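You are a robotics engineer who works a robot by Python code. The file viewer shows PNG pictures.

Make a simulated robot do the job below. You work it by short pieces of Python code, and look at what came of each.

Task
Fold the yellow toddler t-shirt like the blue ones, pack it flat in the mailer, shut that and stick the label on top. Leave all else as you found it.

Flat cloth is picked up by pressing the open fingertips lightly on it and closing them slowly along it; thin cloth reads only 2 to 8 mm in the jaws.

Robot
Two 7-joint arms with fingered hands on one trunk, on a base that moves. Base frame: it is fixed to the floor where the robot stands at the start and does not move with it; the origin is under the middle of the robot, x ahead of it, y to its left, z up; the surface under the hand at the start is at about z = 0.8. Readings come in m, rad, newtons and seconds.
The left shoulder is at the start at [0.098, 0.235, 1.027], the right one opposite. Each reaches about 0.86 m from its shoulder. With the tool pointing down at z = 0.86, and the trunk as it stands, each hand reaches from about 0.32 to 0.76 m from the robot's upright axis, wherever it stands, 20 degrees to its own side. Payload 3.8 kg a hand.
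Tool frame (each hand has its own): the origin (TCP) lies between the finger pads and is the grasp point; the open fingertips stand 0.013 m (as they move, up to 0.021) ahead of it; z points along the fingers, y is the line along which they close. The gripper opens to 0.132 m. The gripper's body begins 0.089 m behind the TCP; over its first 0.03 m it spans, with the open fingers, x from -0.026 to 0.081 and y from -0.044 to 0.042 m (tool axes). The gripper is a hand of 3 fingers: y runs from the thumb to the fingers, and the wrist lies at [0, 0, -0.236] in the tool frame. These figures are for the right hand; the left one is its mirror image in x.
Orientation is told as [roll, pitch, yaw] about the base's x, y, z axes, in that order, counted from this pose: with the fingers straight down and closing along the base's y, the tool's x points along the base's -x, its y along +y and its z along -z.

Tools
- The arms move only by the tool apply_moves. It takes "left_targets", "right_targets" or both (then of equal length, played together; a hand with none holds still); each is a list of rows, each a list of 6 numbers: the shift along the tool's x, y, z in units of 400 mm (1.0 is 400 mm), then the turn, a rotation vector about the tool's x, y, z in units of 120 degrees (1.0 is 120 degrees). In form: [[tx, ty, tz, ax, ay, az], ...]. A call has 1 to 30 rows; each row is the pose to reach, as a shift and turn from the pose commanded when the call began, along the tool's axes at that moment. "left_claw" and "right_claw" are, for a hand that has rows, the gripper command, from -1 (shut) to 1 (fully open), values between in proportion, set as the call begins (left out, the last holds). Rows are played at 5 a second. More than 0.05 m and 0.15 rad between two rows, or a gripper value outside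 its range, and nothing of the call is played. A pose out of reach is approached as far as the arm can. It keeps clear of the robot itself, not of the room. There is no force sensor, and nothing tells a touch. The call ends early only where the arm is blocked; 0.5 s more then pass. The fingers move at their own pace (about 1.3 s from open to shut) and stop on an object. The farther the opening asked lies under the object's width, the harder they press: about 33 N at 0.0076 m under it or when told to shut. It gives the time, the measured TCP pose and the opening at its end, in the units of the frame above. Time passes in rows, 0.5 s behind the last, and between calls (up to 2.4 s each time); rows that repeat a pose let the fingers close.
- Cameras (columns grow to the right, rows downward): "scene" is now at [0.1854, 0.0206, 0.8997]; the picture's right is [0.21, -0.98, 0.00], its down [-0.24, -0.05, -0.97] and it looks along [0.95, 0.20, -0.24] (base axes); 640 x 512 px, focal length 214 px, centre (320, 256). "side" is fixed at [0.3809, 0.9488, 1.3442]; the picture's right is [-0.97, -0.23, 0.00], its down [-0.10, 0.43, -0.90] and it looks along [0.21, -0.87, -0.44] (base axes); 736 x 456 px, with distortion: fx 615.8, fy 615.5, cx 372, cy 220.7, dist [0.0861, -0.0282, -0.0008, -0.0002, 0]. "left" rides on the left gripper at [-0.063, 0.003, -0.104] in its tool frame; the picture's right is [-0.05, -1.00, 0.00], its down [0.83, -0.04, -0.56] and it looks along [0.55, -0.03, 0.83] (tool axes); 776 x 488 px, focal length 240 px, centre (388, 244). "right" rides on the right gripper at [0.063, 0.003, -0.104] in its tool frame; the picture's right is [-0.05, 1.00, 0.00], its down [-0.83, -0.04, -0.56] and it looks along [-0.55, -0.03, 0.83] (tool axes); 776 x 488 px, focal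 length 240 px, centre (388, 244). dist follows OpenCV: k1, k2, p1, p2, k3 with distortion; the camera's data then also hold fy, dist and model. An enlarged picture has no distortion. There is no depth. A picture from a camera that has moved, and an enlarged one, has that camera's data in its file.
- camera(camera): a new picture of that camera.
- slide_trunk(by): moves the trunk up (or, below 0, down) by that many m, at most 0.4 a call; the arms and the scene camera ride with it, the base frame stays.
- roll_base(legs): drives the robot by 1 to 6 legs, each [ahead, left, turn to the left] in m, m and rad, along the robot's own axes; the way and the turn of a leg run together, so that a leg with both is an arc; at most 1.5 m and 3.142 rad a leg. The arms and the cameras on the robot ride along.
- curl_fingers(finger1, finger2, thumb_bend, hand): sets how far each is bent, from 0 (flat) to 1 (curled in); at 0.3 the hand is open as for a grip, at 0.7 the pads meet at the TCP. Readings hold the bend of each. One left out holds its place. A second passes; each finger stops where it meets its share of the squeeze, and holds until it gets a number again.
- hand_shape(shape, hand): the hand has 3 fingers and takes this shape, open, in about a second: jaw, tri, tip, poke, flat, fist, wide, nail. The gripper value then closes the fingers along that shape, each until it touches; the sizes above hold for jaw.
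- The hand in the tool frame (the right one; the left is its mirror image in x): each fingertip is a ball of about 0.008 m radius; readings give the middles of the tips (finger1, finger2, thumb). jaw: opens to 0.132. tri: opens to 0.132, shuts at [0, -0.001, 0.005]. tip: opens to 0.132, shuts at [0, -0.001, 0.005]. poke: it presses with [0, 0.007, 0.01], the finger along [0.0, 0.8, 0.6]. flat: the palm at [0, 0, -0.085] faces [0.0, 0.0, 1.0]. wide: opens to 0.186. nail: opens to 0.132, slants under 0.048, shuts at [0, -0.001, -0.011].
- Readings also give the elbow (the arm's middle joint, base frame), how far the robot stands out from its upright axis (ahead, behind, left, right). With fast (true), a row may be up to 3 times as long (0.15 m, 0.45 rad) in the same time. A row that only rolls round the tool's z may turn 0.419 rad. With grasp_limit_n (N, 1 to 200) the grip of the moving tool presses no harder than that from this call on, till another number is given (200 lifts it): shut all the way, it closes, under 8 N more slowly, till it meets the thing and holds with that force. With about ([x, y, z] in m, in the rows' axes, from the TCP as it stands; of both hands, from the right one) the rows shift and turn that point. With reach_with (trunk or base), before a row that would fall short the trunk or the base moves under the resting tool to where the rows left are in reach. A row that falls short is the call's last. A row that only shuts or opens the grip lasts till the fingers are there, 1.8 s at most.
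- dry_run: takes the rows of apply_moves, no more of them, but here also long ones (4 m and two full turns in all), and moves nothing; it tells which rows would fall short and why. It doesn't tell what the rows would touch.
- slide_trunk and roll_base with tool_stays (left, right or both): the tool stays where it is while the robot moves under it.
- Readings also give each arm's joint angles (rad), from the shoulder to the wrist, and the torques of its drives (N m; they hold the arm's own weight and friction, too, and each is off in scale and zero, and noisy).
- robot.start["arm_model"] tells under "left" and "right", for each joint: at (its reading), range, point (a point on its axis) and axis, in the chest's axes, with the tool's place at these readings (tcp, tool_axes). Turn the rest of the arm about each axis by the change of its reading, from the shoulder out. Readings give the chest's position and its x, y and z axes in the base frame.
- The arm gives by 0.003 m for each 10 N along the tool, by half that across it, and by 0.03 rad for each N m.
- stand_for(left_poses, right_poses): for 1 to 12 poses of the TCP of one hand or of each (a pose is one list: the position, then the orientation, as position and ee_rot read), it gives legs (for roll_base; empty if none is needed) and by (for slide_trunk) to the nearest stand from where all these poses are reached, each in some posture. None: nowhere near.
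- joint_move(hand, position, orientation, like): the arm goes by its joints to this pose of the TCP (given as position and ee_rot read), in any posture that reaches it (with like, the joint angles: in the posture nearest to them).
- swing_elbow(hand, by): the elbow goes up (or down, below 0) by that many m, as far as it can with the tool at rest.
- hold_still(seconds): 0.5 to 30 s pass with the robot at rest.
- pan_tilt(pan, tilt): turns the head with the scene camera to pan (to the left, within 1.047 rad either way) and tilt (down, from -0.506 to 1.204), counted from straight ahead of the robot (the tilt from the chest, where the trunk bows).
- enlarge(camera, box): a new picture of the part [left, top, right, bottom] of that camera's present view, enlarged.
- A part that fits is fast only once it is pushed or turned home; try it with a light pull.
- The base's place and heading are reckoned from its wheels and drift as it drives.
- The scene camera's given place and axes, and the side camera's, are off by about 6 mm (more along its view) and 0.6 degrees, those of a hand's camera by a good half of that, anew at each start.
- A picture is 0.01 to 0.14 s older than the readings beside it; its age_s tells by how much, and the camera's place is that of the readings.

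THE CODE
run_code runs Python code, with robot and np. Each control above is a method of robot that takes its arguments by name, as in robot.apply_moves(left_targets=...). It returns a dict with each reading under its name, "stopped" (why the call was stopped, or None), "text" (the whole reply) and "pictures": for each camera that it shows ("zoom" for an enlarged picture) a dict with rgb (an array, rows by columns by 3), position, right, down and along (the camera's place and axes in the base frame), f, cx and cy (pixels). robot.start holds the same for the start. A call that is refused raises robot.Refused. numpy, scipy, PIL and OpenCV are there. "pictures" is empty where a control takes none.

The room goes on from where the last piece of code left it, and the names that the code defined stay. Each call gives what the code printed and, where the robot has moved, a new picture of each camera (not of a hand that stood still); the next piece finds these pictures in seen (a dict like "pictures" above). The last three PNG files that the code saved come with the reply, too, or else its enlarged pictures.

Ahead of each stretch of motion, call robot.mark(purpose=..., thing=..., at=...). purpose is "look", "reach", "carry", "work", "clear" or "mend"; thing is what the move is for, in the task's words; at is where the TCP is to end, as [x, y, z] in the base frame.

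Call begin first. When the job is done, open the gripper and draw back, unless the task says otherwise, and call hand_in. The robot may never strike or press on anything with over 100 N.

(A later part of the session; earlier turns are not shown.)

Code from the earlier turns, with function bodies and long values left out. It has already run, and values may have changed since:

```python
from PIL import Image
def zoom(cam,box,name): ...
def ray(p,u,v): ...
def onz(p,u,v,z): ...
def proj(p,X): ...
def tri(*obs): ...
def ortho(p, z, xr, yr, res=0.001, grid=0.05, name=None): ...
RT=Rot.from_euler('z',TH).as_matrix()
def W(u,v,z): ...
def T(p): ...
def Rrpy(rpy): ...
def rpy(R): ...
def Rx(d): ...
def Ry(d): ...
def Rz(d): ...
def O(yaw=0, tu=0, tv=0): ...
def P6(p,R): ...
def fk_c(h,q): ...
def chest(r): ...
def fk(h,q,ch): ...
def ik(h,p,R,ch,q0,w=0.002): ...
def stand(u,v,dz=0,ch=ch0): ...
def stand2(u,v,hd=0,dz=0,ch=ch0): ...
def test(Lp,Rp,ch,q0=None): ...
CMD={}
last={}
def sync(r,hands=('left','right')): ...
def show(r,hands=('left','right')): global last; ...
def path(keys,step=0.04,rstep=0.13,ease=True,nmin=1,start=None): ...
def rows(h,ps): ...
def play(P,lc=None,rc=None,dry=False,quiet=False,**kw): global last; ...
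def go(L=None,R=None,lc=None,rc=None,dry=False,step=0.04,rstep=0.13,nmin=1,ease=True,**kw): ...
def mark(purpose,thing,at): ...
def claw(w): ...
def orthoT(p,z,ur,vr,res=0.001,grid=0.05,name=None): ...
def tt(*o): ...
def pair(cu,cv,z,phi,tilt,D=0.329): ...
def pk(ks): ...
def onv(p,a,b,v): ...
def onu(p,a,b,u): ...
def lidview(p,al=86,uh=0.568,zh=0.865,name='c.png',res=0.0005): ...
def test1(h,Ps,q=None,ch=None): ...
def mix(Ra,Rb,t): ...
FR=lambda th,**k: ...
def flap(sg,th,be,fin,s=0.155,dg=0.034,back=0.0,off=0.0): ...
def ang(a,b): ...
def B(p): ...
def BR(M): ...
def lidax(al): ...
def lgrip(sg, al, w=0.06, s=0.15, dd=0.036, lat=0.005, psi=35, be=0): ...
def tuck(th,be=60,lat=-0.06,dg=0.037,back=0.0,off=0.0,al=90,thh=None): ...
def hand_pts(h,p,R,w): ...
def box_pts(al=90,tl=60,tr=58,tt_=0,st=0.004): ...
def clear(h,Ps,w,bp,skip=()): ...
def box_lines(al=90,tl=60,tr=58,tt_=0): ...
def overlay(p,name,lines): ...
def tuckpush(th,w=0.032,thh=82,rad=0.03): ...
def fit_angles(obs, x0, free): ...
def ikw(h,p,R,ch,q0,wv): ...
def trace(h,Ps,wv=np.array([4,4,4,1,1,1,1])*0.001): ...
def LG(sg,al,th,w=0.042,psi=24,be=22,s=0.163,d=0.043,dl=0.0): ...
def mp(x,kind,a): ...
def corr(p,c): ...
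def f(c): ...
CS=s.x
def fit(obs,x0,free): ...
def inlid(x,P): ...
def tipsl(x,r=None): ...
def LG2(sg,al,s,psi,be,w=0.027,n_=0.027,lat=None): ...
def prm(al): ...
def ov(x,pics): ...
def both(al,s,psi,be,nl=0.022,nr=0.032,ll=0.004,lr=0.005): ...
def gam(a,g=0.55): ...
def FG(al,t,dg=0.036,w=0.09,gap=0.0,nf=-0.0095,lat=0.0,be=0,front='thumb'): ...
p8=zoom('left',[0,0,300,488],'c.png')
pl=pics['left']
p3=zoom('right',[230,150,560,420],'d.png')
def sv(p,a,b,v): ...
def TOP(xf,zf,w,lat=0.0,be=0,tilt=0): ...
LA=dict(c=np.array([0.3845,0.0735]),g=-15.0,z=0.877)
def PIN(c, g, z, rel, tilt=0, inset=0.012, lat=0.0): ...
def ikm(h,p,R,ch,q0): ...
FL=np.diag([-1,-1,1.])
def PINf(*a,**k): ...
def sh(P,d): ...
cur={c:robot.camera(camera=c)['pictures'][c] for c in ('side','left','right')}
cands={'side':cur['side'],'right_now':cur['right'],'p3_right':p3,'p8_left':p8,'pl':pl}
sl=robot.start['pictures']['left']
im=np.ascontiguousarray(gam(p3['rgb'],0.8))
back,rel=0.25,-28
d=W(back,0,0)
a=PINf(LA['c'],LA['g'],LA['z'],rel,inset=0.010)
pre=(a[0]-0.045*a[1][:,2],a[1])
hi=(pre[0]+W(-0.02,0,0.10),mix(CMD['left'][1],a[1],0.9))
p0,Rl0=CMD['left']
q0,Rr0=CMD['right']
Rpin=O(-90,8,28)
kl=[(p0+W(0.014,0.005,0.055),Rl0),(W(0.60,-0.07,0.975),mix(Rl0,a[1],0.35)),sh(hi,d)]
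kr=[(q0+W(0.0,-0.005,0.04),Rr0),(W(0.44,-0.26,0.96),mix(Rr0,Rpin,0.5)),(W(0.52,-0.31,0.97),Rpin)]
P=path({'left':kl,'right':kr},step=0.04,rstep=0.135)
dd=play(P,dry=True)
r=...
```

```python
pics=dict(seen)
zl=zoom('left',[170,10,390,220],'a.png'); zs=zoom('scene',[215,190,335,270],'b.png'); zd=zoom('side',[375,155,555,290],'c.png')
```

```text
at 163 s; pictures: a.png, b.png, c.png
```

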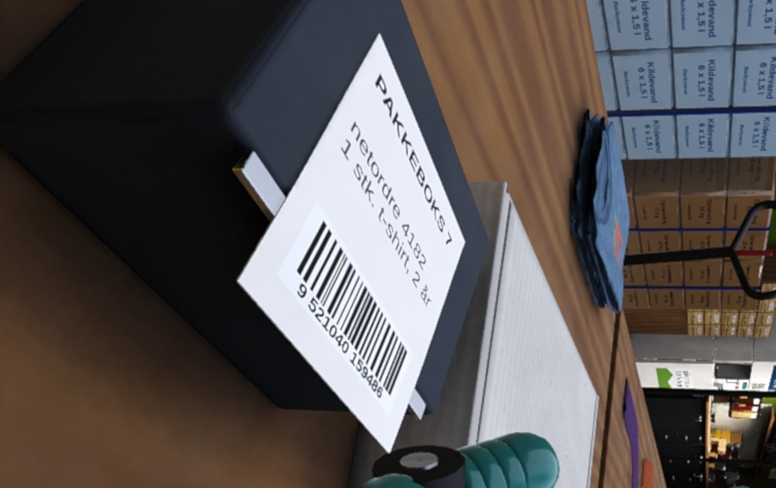

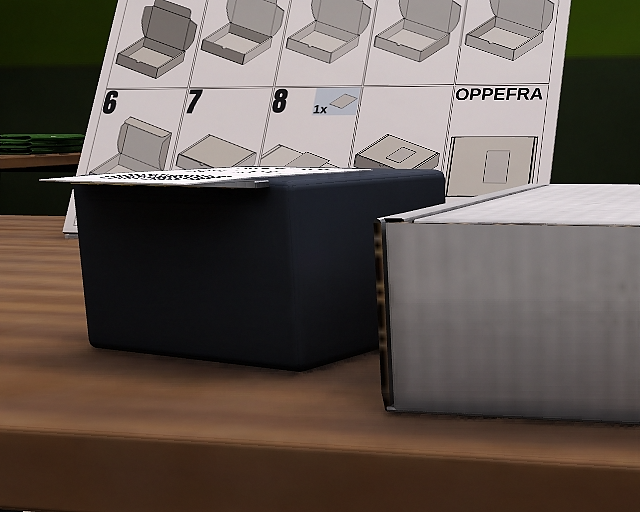

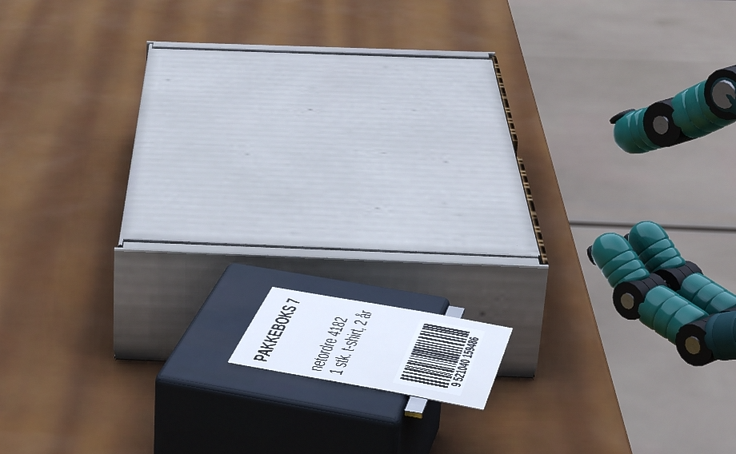

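```python
czs=corr(zs,CS)
print('NL',tt((zl,238,282),(czs,39,180)),tt((zl,238,282),(zd,484,409)))
print('NR',tt((zl,391,453),(czs,158,186)),tt((zl,391,453),(zd,513,328)))
print('FL',tt((zl,380,34),(zd,228,363)),'FR',tt((zl,465,243),(zd,272,287)))
for z in (0.875,0.877,0.879):
    C=np.array([T(onz(zl,a_,b_,z))[:2] for a_,b_ in ((238,282),(391,453),(380,34),(465,243),(241,168),(252,151))])
    print(z,C.round(4).tolist(),'w %.4f %.4f l %.4f %.4f'%tuple(np.linalg.norm(C[i]-C[j]) for i,j in((0,1),(2,3),(0,2),(1,3))),'head %.1f %.1f'%tuple(np.degrees(np.arctan2(*(C[j]-C[i])[::-1])) for i,j in((0,2),(1,3))))
print('scene z of NL/NR', onu(czs,39,180,0.393), onu(czs,158,186,0.374))
pr=pics['right']
print('box right cam: rear right',T(onz(pr,644,237,0.864)).round(4),'notch',T(onz(pr,452,97,0.863)).round(4),'rear edge',T(onz(pr,656,0,0.864)).round(4),'front',T(onz(pr,451,0,0.863)).round(4),T(onz(pr,453,180,0.863)).round(4))
print('box left cam: rear left',T(onz(zl,506,182,0.863)).round(4),'rear right',T(onz(zl,599,394,0.863)).round(4))
print('side',[T(onz(zd,a_,b_,0.863))[:2].round(4).tolist() for a_,b_ in((114,249),(548,266),(147,41),(495,52))])
print('side on left tips',onv(zd,611,250,0.1112),onv(zd,647,238,0.095),onv(zd,632,137,0.0954))
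```

```text
NL (array([0.3931, 0.1047, 0.874 ]), [0.001, 0.001]) (array([0.3979, 0.0977, 0.8674]), [0.0016, 0.0016])
NR (array([0.37  , 0.0398, 0.8761]), [0.0026, 0.0026]) (array([0.3778, 0.0145, 0.8636]), [0.0007, 0.0007])
FL (array([0.511 , 0.0679, 0.8683]), [0.0, 0.0]) FR (array([ 0.4916, -0.0119,  0.8664]), [0.0002, 0.0002])
0.875 [[0.3917, 0.1069], [0.3722, 0.0336], [0.5007, 0.076], [0.4802, 0.0033], [0.4181, 0.1122], [0.4245, 0.1104]] w 0.0759 0.0755 l 0.1133 0.1121 head -15.9 -15.7
0.877 [[0.3905, 0.1088], [0.3713, 0.0367], [0.4976, 0.0784], [0.4774, 0.0069], [0.4164, 0.1141], [0.4227, 0.1123]] w 0.0746 0.0743 l 0.1114 0.1102 head -15.9 -15.7
0.879 [[0.3892, 0.1107], [0.3704, 0.0399], [0.4945, 0.0808], [0.4747, 0.0106], [0.4147, 0.1159], [0.4209, 0.1141]] w 0.0733 0.0730 l 0.1095 0.1084 head -15.9 -15.7
scene z of NL/NR [0.393 0.104 0.875] [0.374 0.044 0.874]
box right cam: rear right [ 0.5626 -0.3361  0.864 ] notch [ 0.3496 -0.1921  0.863 ] rear edge [ 0.5614 -0.1008  0.864 ] front [ 0.3509 -0.1094  0.863 ] [ 0.3486 -0.268   0.863 ]
box left cam: rear left [ 0.5616 -0.0538  0.863 ] rear right [ 0.561  -0.3436  0.863 ]
side [[0.572, -0.051], [0.3541, -0.0542], [0.5732, -0.3423], [0.3551, -0.3454]]
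side on left tips [0.356 0.111 0.956] [0.339 0.095 0.954] [0.351 0.095 1.   ]
at 163 s; pictures: none, as the robot has not moved
```

```python
LA.update(c=np.array([0.3816,0.0705]),g=-15.8,z=0.875)
a=PINf(LA['c'],LA['g'],LA['z'],rel,inset=0.009)
pre=(a[0]-0.04*a[1][:,2]+[0,0,0.006],a[1]); pre2=(a[0]-0.022*a[1][:,2],a[1])
P=path({'left':[pre,pre2,a]},step=0.022,rstep=0.1)
print([T(p).round(3).tolist() for p,R in P['left']])
dd=play(P,dry=True)
assert 'every row is in reach' in dd['text']
mark('reach','label',a[0])
r=play(P)
zl=zoom('left',[290,100,490,300],'a.png'); zd=zoom('side',[450,225,560,305],'b.png'); zs=zoom('scene',[195,185,275,245],'c.png')
```

```text
[[0.341, 0.103, 0.964], [0.342, 0.103, 0.944], [0.344, 0.103, 0.925], [0.348, 0.102, 0.905], [0.354, 0.1, 0.887], [0.366, 0.091, 0.876], [0.38, 0.078, 0.875], [0.387, 0.072, 0.875]]
8 rows: every row is in reach
left fingertips at the last pose, as now bent (base frame): [[0.384, 0.129, 0.851], [0.37, 0.11, 0.851], [0.376, 0.12, 0.9]]
t 164.8 stopped None base [-0.1813, -0.2237, 0.131] chest [-0.1293, -0.2211, 1.0258]
left uvz [0.3862 0.0702 0.8727] err [-0.0004 -0.0013 -0.0023] rerr [-0.     0.001 -0.005] w 0.0311 bend [0.6, 0.6, 0.61]
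   tips tool [[-0.012, 0.0248, 0.0048], [0.0122, 0.024, 0.0047], [0.0003, -0.0255, 0.005]] 
   tips uvz [[0.398, 0.0755, 0.8479], [0.3811, 0.0582, 0.8487], [0.3896, 0.0665, 0.8982]] 
   q [1.689, 1.717, -1.772, 1.89, 1.241, 0.717, -2.904] tau [9.81, 5.78, 5.73, 0.12, 0.21, 0.78, -0.03] elbow [0.01 0.33 1.07]
at 165 s; pictures: scene, left, side, a.png, b.png, c.png
```

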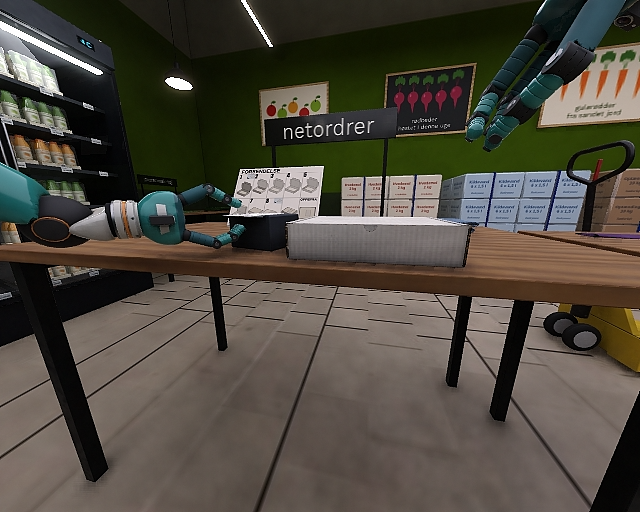

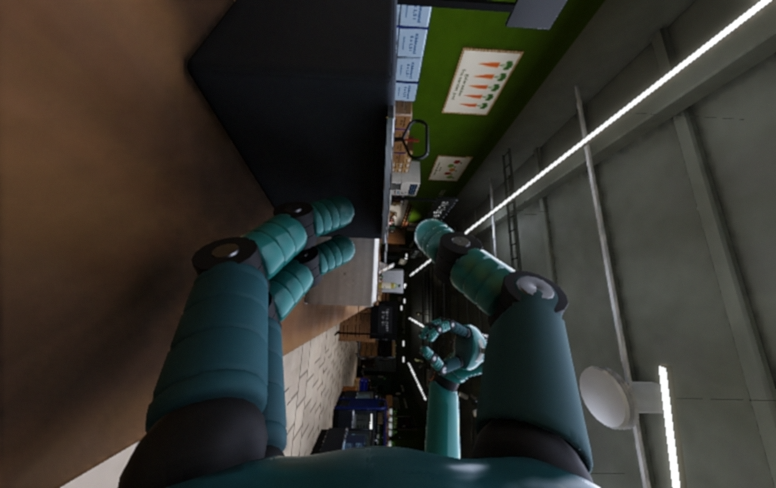

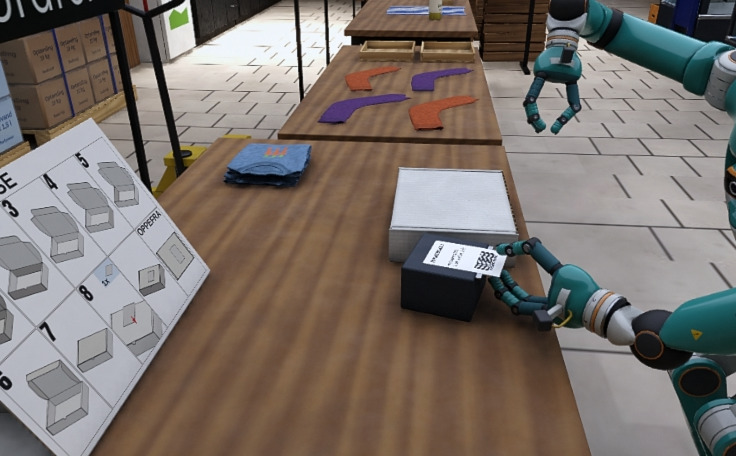

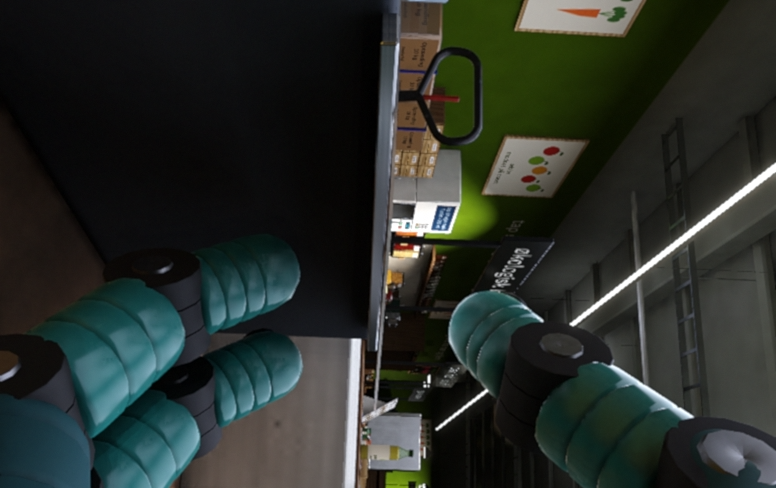

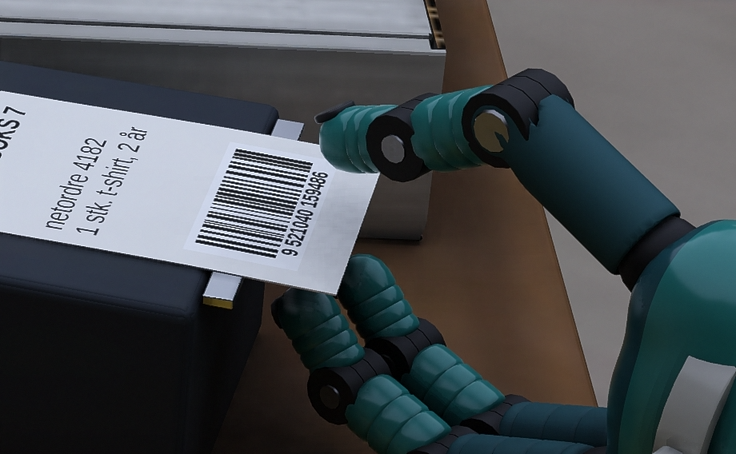

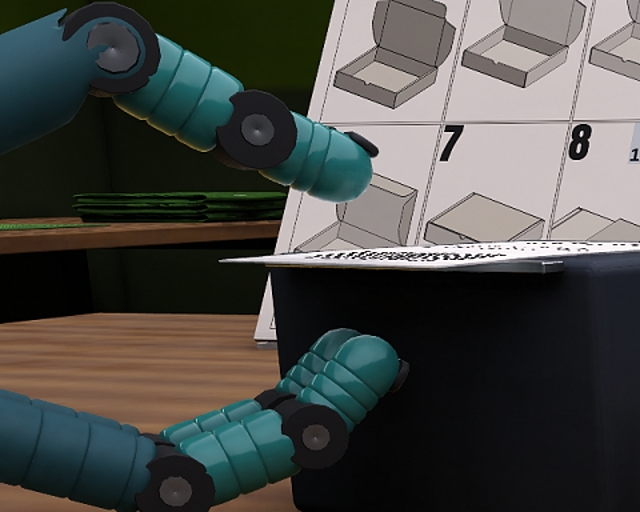

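```python
ax=np.array([np.cos(np.radians(-15.5)),np.sin(np.radians(-15.5))]); la=np.array([-ax[1],ax[0]])
nl=T(onz(zd,336,296,0.875))[:2]; print('bar',(T(onz(zd,232,300,0.875))[:2]-nl)@ax)
for nm,a_,b_,z in (('f1',302,313,0.848),('f2',364,280,0.8487),('th',341,145,0.898)):
    q=T(onz(zd,a_,b_,z))[:2]-nl; print(nm,'inset %.4f lat from left edge %.4f'%(q@ax,-q@la))
b=PINf((0.402,-0.195),0,0.913,rel,25,inset=0.009)
a1=(a[0]+[0,0,0.002],a[1])
keys=[a1,(a1[0]+W(-0.008,0.002,0.035),a[1]),((a[0]+b[0])/2+[0,0,0.06],mix(a[1],b[1],0.5)),(b[0]+[0,0,0.02],b[1]),b,(b[0]+W(-0.05,0.02,0.02),b[1])]
P=path({'left':keys},step=0.03,rstep=0.1); play(P,dry=True)
trace('left',P['left'][::2])
```

```text
bar 0.024279624628689888
f1 inset 0.0129 lat from left edge 0.0329
f2 inset 0.0005 lat from left edge 0.0547
th inset 0.0080 lat from left edge 0.0374
15 rows: every row is in reach
left fingertips at the last pose, as now bent (base frame): [[0.374, -0.115, 0.905], [0.366, -0.138, 0.91], [0.39, -0.123, 0.952]]
[0.38 0.07 0.89] [ 1.71  1.76 -1.75  1.93  1.23  0.68 -2.88] 0.0 [-0.    0.34  1.07]
[0.38 0.05 0.93] [ 1.8   1.83 -1.67  2.08  1.44  0.44 -2.98] 0.0 [-0.02  0.34  1.09]
[ 0.39 -0.01  0.95] [ 2.69  1.65 -2.56  2.08  1.65  0.45 -2.99] 0.023 [0.02 0.31 1.15]
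[ 0.4  -0.07  0.95] [ 2.74  1.46 -2.56  2.05  1.87  0.43 -2.99] 0.044 [0.06 0.27 1.18]
[ 0.4  -0.12  0.95] [ 2.77  1.23 -2.56  2.01  2.13  0.45 -2.99] 0.059 [0.1  0.21 1.21]
[ 0.41 -0.18  0.94] [ 2.81  0.97 -2.56  1.97  2.45  0.48 -2.99] 0.064 [0.13 0.14 1.23]
[ 0.39 -0.19  0.91] [ 2.78  0.91 -2.56  1.99  2.54  0.52 -2.99] 0.071 [0.14 0.12 1.23]
[ 0.36 -0.17  0.93] [ 2.84  1.04 -2.56  2.08  2.45  0.44 -2.99] 0.085 [0.11 0.16 1.24]
at 165 s; pictures: scene, side
```

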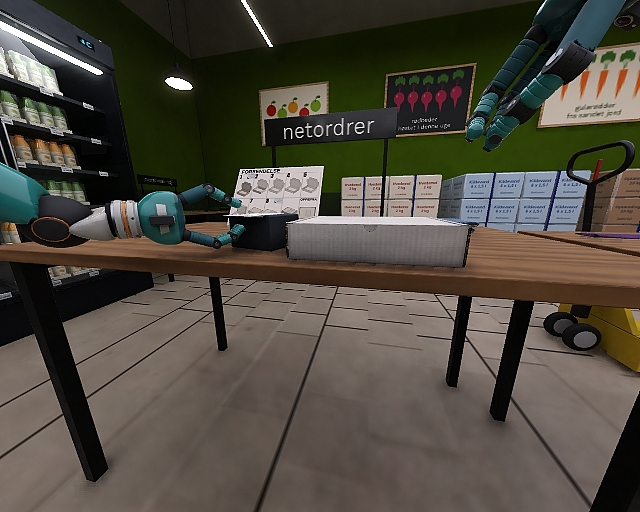

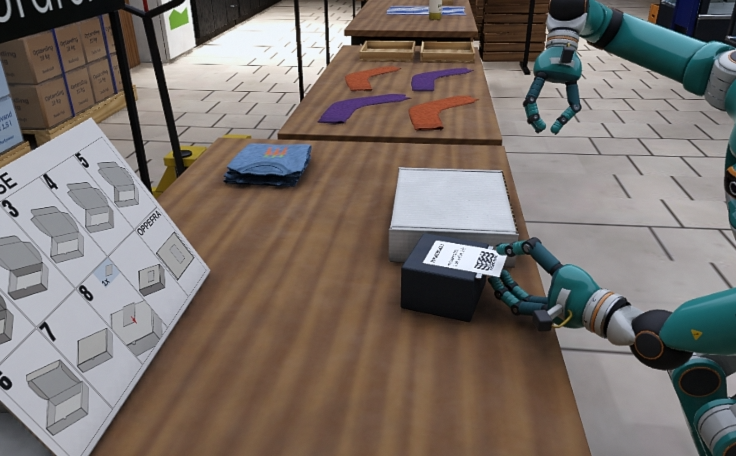

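```python
for rel2 in (-20,-23):
    a2=PINf(LA['c'],LA['g'],LA['z']+0.002,rel2,inset=0.012)
    b=PINf((0.402,-0.195),0,0.913,rel2,25,inset=0.012)
    keys=[a2,(a2[0]+W(-0.008,0.002,0.035),a2[1]),((a2[0]+b[0])/2+[0,0,0.06],mix(a2[1],b[1],0.5)),(b[0]+[0,0,0.02],b[1]),b,(b[0]+W(-0.05,0.02,0.02),b[1])]
    P=path({'left':keys},step=0.03,rstep=0.1); print(rel2); play(P,dry=True)
```

```text
-20
16 rows: every row is in reach
left fingertips at the last pose, as now bent (base frame): [[0.375, -0.115, 0.905], [0.371, -0.138, 0.908], [0.392, -0.123, 0.951]]
-23
16 rows: every row is in reach
left fingertips at the last pose, as now bent (base frame): [[0.375, -0.115, 0.904], [0.37, -0.138, 0.908], [0.392, -0.123, 0.951]]
at 165 s; pictures: scene, side
```

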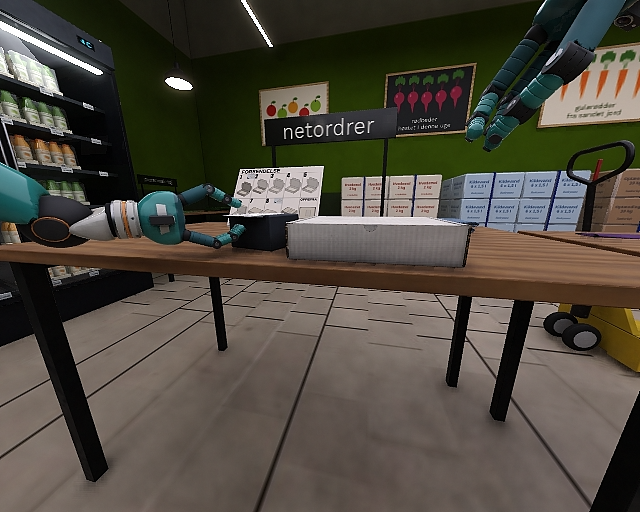

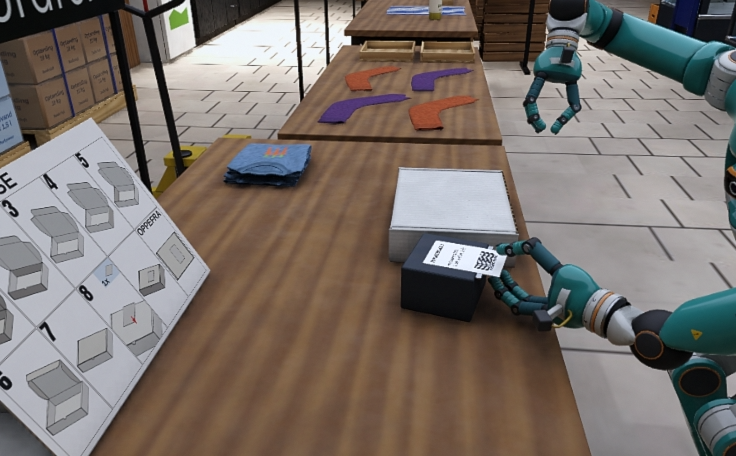

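```python
rel=-21
a2=PINf(LA['c'],LA['g'],LA['z']+0.0015,rel,inset=0.012)
mark('reach','label',a2[0])
r=play(path({'left':[a2]},rstep=0.07),lc=claw(0.018),quiet=True)
r=play({'left':[a2]},lc=-1,grasp_limit_n=12)
zd=zoom('side',[410,215,560,305],'b.png'); zs=zoom('scene',[205,190,305,250],'c.png')
```

```text
t 169.4 stopped None base [-0.1813, -0.2237, 0.131] chest [-0.1291, -0.2212, 1.0255]
left uvz [0.389  0.0694 0.8767] err [-0.0001 -0.0008  0.0002] rerr [ 0.002  0.003 -0.003] w 0.0 bend [0.7, 0.7, 0.7]
   tips tool [[-0.0118, 0.0064, 0.0056], [0.0119, 0.0063, 0.0042], [0.0, -0.006, 0.0042]] 
   tips uvz [[0.4006, 0.0755, 0.8703], [0.3852, 0.0574, 0.8704], [0.3924, 0.0669, 0.8827]] 
   q [0.466, 1.328, -0.129, 1.963, 0.419, 0.124, -2.342] tau [6.97, 10.01, 6.75, 2.17, 0.07, 0.6, -0.03] elbow [-0.07  0.34  0.91]
at 169 s; pictures: scene, left, side, b.png, c.png
```

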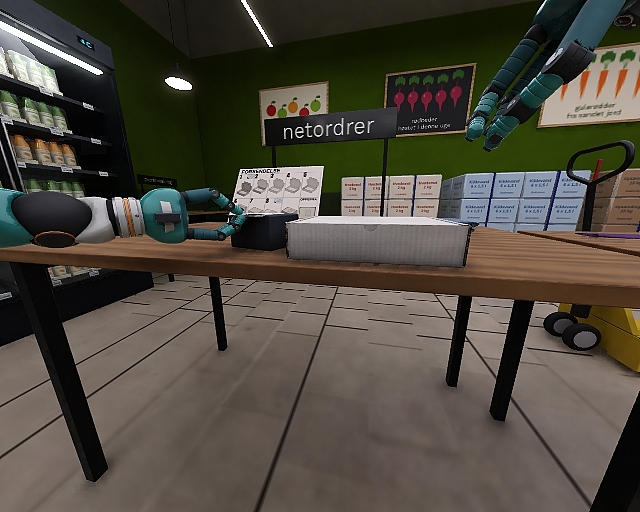

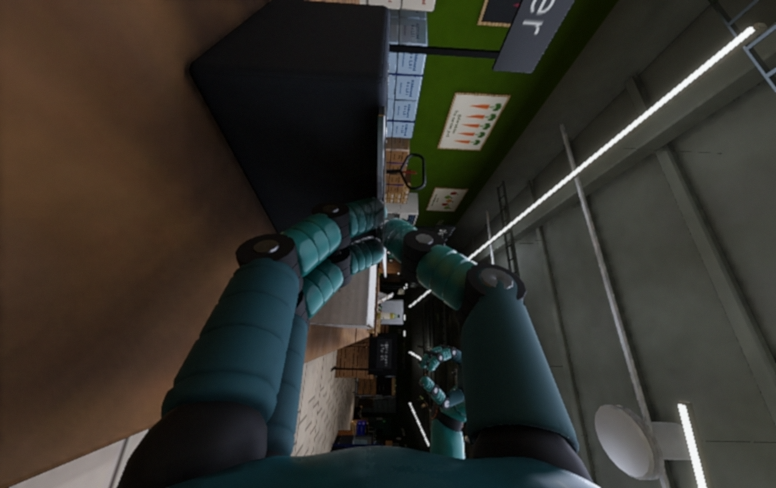

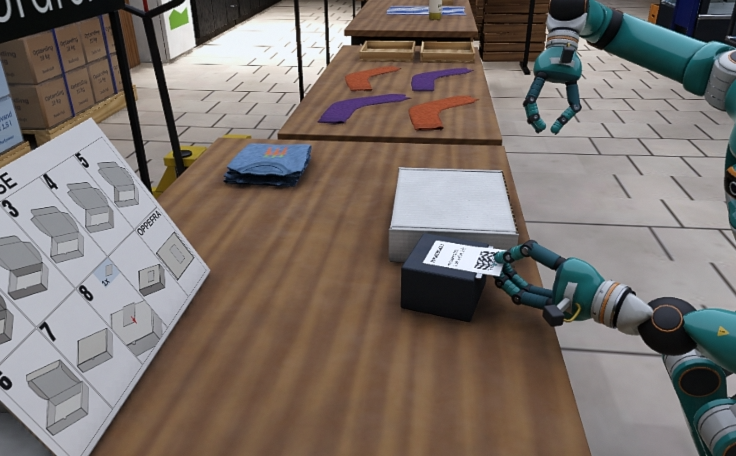

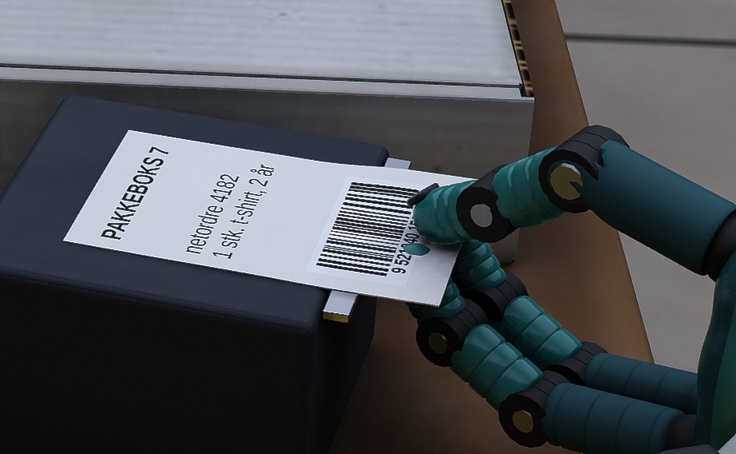

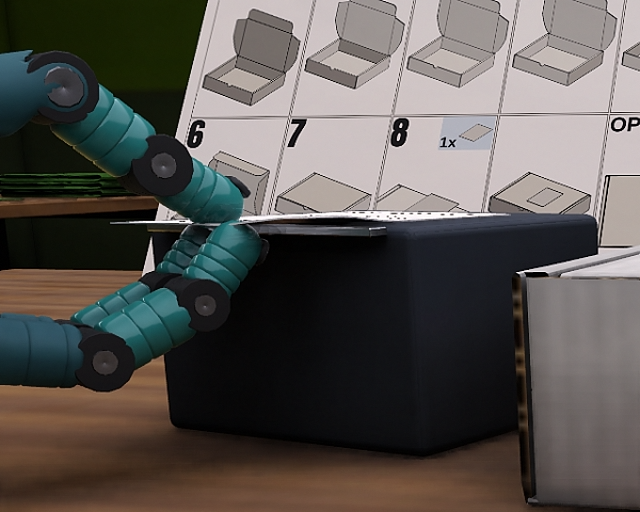

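```python
def peel(al,up,tilt):
    M=Rz(LA['g'])@Ry(tilt); tip=np.array([*LA['c'],LA['z']+0.0015])+Rz(LA['g'])@np.array([0.012+al,0,up])
    zt=M@Rz(rel)@np.array([1.,0,0]); y=M@np.array([0,0,1.]); x=np.cross(y,zt)
    return RT@(tip-0.005*zt),RT@np.stack([x,y,zt],1)@FL
keys=[peel(0.002,0.012,10),peel(0.006,0.032,20),peel(0.010,0.055,25),peel(0.010,0.082,25)]
P=path({'left':keys},step=0.009,rstep=0.08); print(len(P['left']))
dd=play(P,dry=True)
assert 'every row is in reach' in dd['text']
mark('work','label',keys[-1][0])
r=play(P)
zd=zoom('side',[395,175,575,325],'b.png'); zs=zoom('scene',[190,140,330,260],'c.png')
```

```text
12
12 rows: every row is in reach
left fingertips at the last pose, as now bent (base frame): [[0.392, 0.129, 0.951], [0.382, 0.108, 0.954], [0.392, 0.118, 0.965]]
t 172.6 stopped None base [-0.1813, -0.2237, 0.131] chest [-0.1293, -0.2211, 1.0255]
left uvz [0.3984 0.068  0.9594] err [-0.0008  0.0006 -0.0011] rerr [ 0.001 -0.004 -0.004] w 0.0 bend [0.71, 0.71, 0.7]
   tips tool [[-0.0121, 0.0053, 0.0046], [0.0119, 0.0063, 0.0042], [-0.0004, -0.0055, 0.0037]] 
   tips uvz [[0.4065, 0.0757, 0.951], [0.3921, 0.0567, 0.9538], [0.4035, 0.0655, 0.9629]] 
   q [2.471, 1.878, -2.047, 2.016, -0.867, 0.206, -0.401] tau [8.13, -3.91, 6.56, -1.48, 0.21, -0.65, -0.04] elbow [-0.03  0.34  1.11]
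at 173 s; pictures: scene, left, side, b.png, c.png
```

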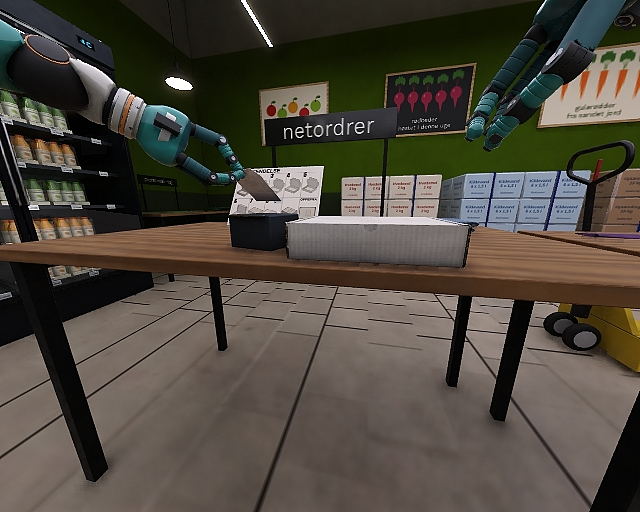

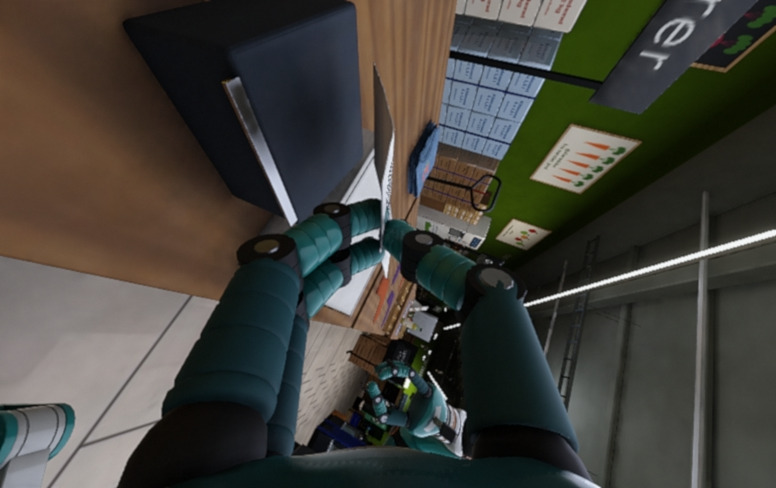

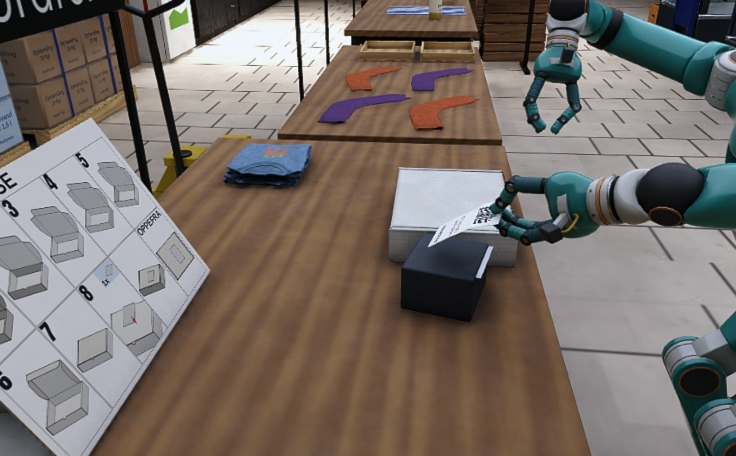

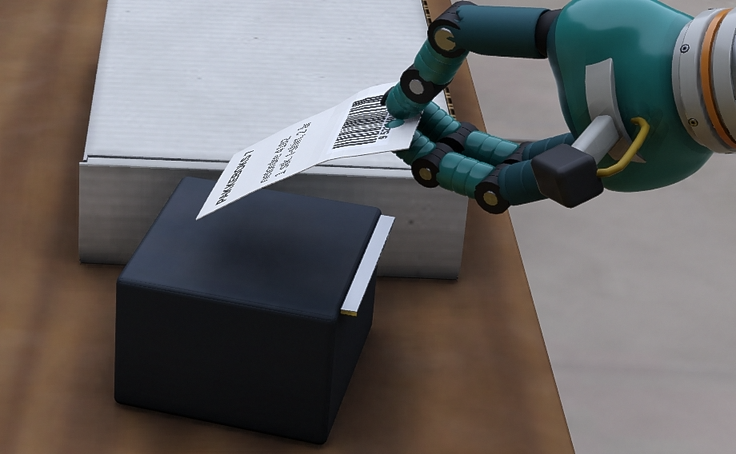

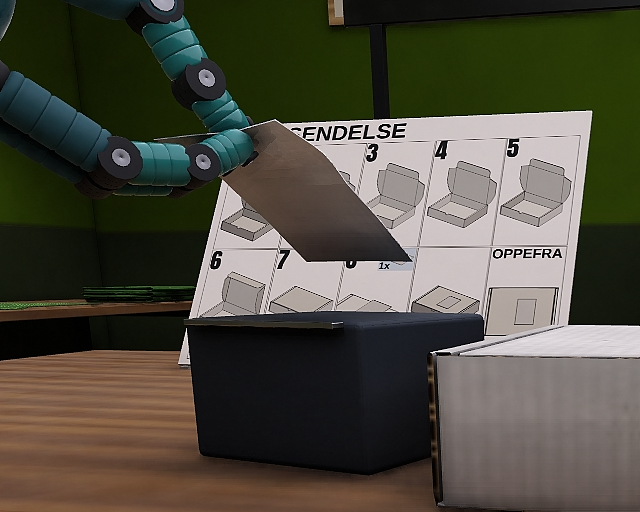

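```python
czs=corr(zs,CS); pl=seen['left']
def sidefix(p,dv):
    q=dict(p); q['position']=np.array(p['position'])-RT@np.array(dv); return q
zdf=sidefix(zd,[0.007,0,0.002])
print('thumb check',onv(zdf,404,101,0.0655))
FLc=tt((zdf,196,219),(czs,301,261)); FRc=tt((zdf,233,154),(czs,411,261)); print('far left',FLc,'far right',FRc, 'with left cam',tt((czs,301,261),(pl,374,66)))
print('near right',tt((zdf,432,76),(czs,275,120)),'near left',tt((zdf,408,149),(czs,153,139)))
print('hinge right',tt((zdf,356,92),(czs,326,158)),'hinge left',onv(zdf,328,160,0.093))
```

```text
thumb check [0.402 0.066 0.962]
far left (array([0.4983, 0.0835, 0.9042]), [0.0015, 0.0015]) far right (array([0.4804, 0.0099, 0.9034]), [0.0012, 0.0012]) with left cam (array([0.4931, 0.0798, 0.9056]), [0.0002, 0.0002])
near right (array([0.3854, 0.0328, 0.9614]), [0.0, 0.0]) near left (array([0.4025, 0.1046, 0.9574]), [0.0011, 0.0011])
hinge right (array([0.4212, 0.0275, 0.9495]), [0.0008, 0.0008]) hinge left [0.437 0.093 0.943]
at 173 s; pictures: none, as the robot has not moved
```

```python
Rc=CMD['left'][1]; pc=T(last['left_position'])
far=np.array([0.488,0.046,0.904])-pc; off=Rz(13.7)@far; print('far edge from TCP',off.round(4))
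def RL(extra): return RT@Ry(extra)@Rz(13.7)@RT.T@Rc
td=np.array([0.513,-0.195,0.865])-off; print('touch down TCP',td.round(4))
hov=(RT@(td+[0,0,0.012]),RL(0))
lay=[(RT@td,RL(0)),(RT@(td+[-0.003,0,-0.012]),RL(5)),(RT@(td+[-0.005,0,-0.023]),RL(11))]
out=(RT@(td+[-0.06,0.02,0.0]),RL(11))
Rp=O(-90,0,6); pp=W(0.456,-0.195,0.876)
rh=(W(0.47,-0.33,0.96),O(-90,5,22))
kl=[(W(0.41,-0.06,0.962),mix(Rc,RL(0),0.55)),(RT@(td+[-0.003,0.02,0.028]),mix(Rc,RL(0),0.97)),hov]
kr=[(CMD['right'][0]*(1-t)+rh[0]*t,mix(CMD['right'][1],rh[1],t)) for t in (0.5,0.92,1)]
P=path({'left':kl,'right':kr},step=0.028,rstep=0.1)
for (pa,Ra),(pb_,Rb_) in zip(P['left']+lay,P['right']+[rh]*3):
    X,r_,n_=hand_pts('left',pa,Ra,0.0); Y,r2,n2=hand_pts('right',pb_,Rb_,0.012); print('%.3f/%.3f'%((np.linalg.norm(X[:,None]-Y[None],axis=2)-r_[:,None]-r2[None]).min(),(X[:,2]-r_).min()),end=' ')
print()
play({'left':P['left']+lay+[out,(out[0]+W(-0.04,0.08,0.06),out[1])],'right':P['right']+[rh]*4+[(pp,Rp)]},dry=True)
```

```text
far edge from TCP [ 0.0922 -0.0001 -0.0554]
touch down TCP [ 0.4208 -0.1949  0.9204]
0.336/0.926 0.307/0.927 0.279/0.927 0.251/0.927 0.224/0.927 0.198/0.927 0.173/0.925 0.151/0.921 0.132/0.917 0.118/0.906 0.114/0.897 0.117/0.885 0.122/0.878 0.127/0.872 
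16 rows: every row is in reach
left fingertips at the last pose, as now bent (base frame): [[0.333, -0.042, 0.97], [0.328, -0.065, 0.975], [0.336, -0.052, 0.984]]
right fingertips at the last pose, as now bent (base frame): [[0.491, -0.117, 0.872], [0.494, -0.14, 0.87], [0.464, -0.132, 0.872]]
at 173 s; pictures: scene, side
```

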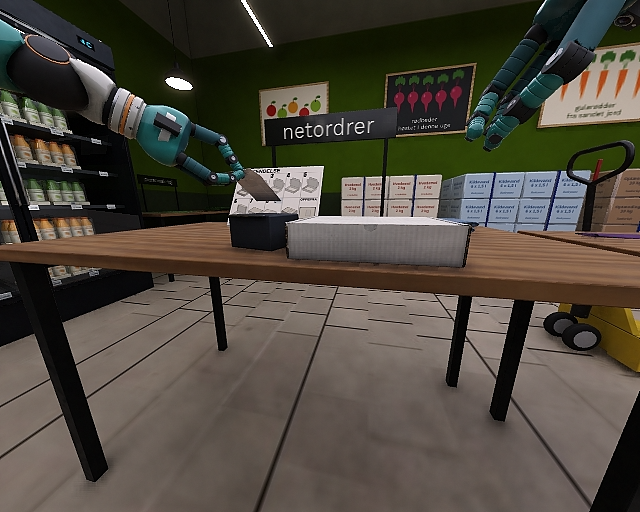

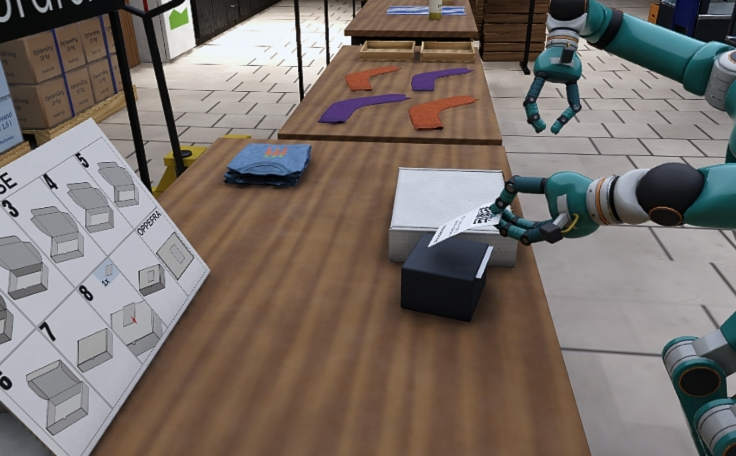

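```python
mark('carry','label',hov[0])
r=play(P)
zd=zoom('side',[380,135,560,275],'b.png'); zs=zoom('scene',[280,150,480,270],'c.png')
```

```text
t 176.1 stopped None base [-0.1813, -0.2237, 0.131] chest [-0.1291, -0.2207, 1.021]
left uvz [ 0.4221 -0.1957  0.93  ] err [ 0.0014 -0.0008 -0.0024] rerr [ 0.003  0.003 -0.004] w 0.0 bend [0.71, 0.7, 0.7]
   tips tool [[-0.0121, 0.0053, 0.0046], [0.0119, 0.0063, 0.0042], [-0.0001, -0.0055, 0.0044]] 
   tips uvz [[0.4281, -0.1863, 0.9216], [0.4186, -0.2082, 0.9244], [0.4282, -0.1974, 0.9332]] 
   q [2.227, 1.075, -1.621, 2.101, -2.698, 0.984, 1.794] tau [15.06, 1.61, 6.39, -1.23, -0.65, 0.07, -0.01] elbow [0.17 0.18 1.1 ]
right uvz [ 0.4712 -0.3316  0.9593] err [ 0.0012 -0.0016 -0.0007] rerr [-0.002  0.003 -0.002] w 0.012 bend [0.67, 0.67, 0.66]
   tips tool [[0.0119, 0.0144, 0.0049], [-0.0118, 0.0139, 0.0051], [-0.0002, -0.0157, 0.0043]] 
   tips uvz [[0.4855, -0.3188, 0.9604], [0.4858, -0.3407, 0.9514], [0.4559, -0.3302, 0.9539]] 
   q [2.175, 0.881, -1.122, 0.908, 1.841, -1.606, 0.553] tau [17.21, 4.63, 4.46, 1.38, -0.04, 0.31, -0.1] elbow [ 0.19 -0.53  1.09]
at 176 s; pictures: scene, right, left, side, b.png, c.png
```

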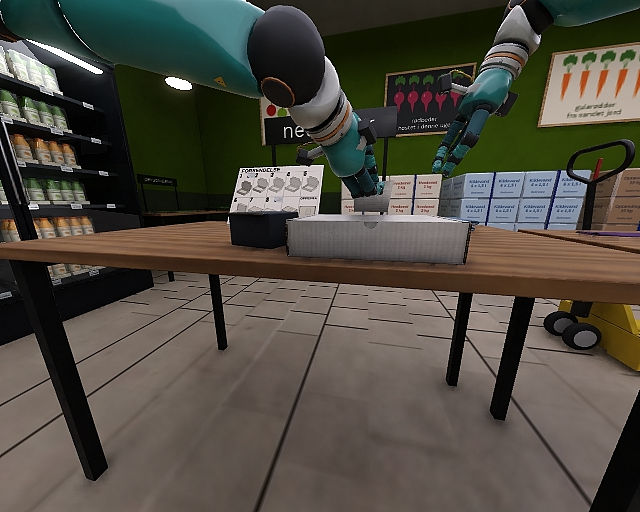

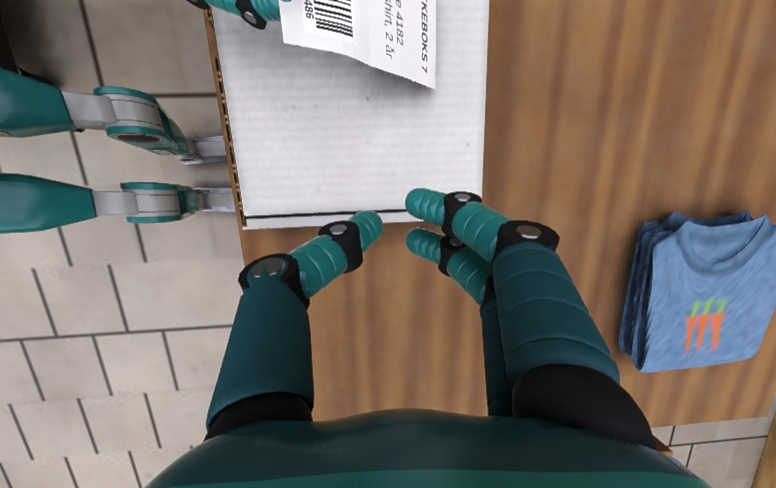

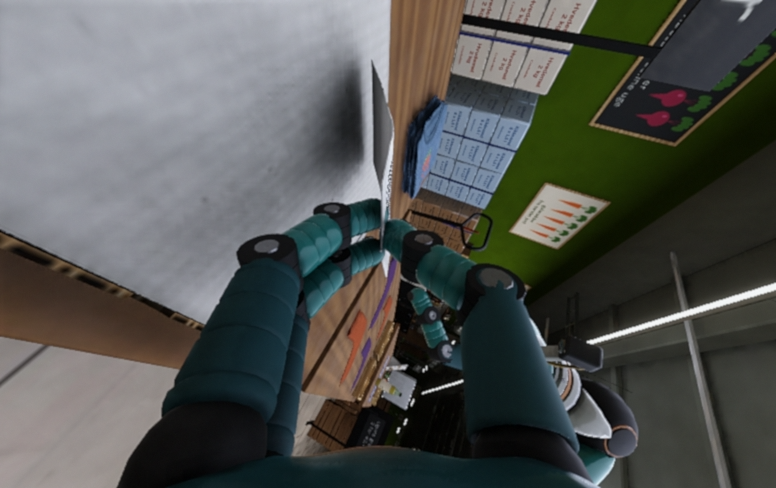

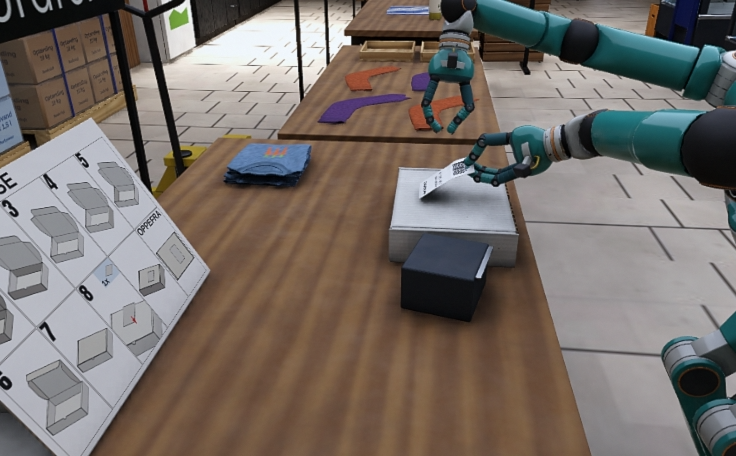

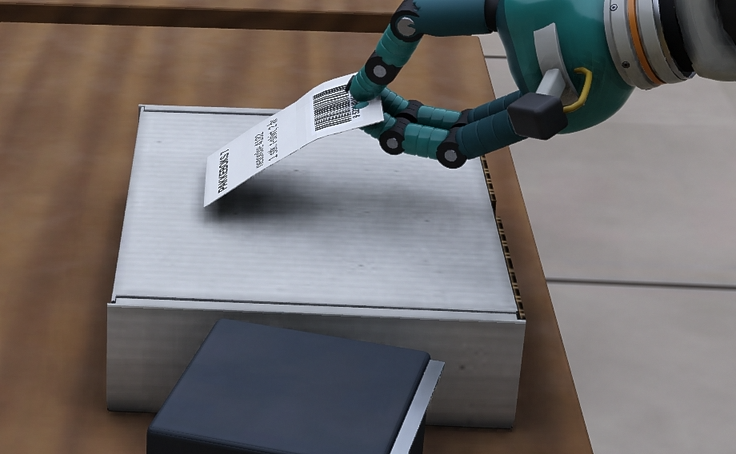

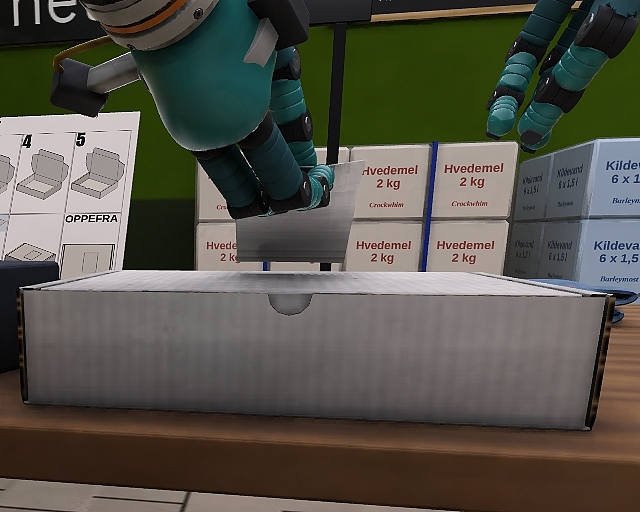

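```python
lay=[(RT@(td+[-0.002,0,0.002]),RL(0)),(RT@(td+[-0.005,0,-0.010]),RL(5)),(RT@(td+[-0.008,0,-0.021]),RL(11))]
P=path({'left':lay},step=0.006,rstep=0.05); print(len(P['left']))
dd=play(P,dry=True)
assert 'every row is in reach' in dd['text']
mark('carry','label',lay[-1][0])
r=play(P)
zd=zoom('side',[380,135,560,275],'b.png'); zr=zoom('right',[200,0,520,200],'c.png')
```

```text
7
7 rows: every row is in reach
left fingertips at the last pose, as now bent (base frame): [[0.438, -0.128, 0.889], [0.432, -0.151, 0.894], [0.441, -0.139, 0.902]]
t 177.9 stopped None base [-0.1813, -0.2237, 0.131] chest [-0.1291, -0.2207, 1.0208]
left uvz [ 0.4133 -0.1949  0.8986] err [ 0.0005 -0.     -0.0008] rerr [ 0.003 -0.003 -0.003] w 0.0 bend [0.71, 0.7, 0.7]
   tips tool [[-0.0121, 0.0053, 0.0046], [0.0119, 0.0063, 0.0042], [-0.0001, -0.0055, 0.0044]] 
   tips uvz [[0.4175, -0.1854, 0.8892], [0.4088, -0.2074, 0.8937], [0.4198, -0.1966, 0.9006]] 
   q [2.251, 1.07, -1.646, 2.054, -2.471, 0.904, 1.735] tau [15.18, 2.05, 6.34, -1.19, -0.51, -0.1, 0.01] elbow [0.17 0.17 1.11]
at 178 s; pictures: scene, left, side, b.png, c.png
```

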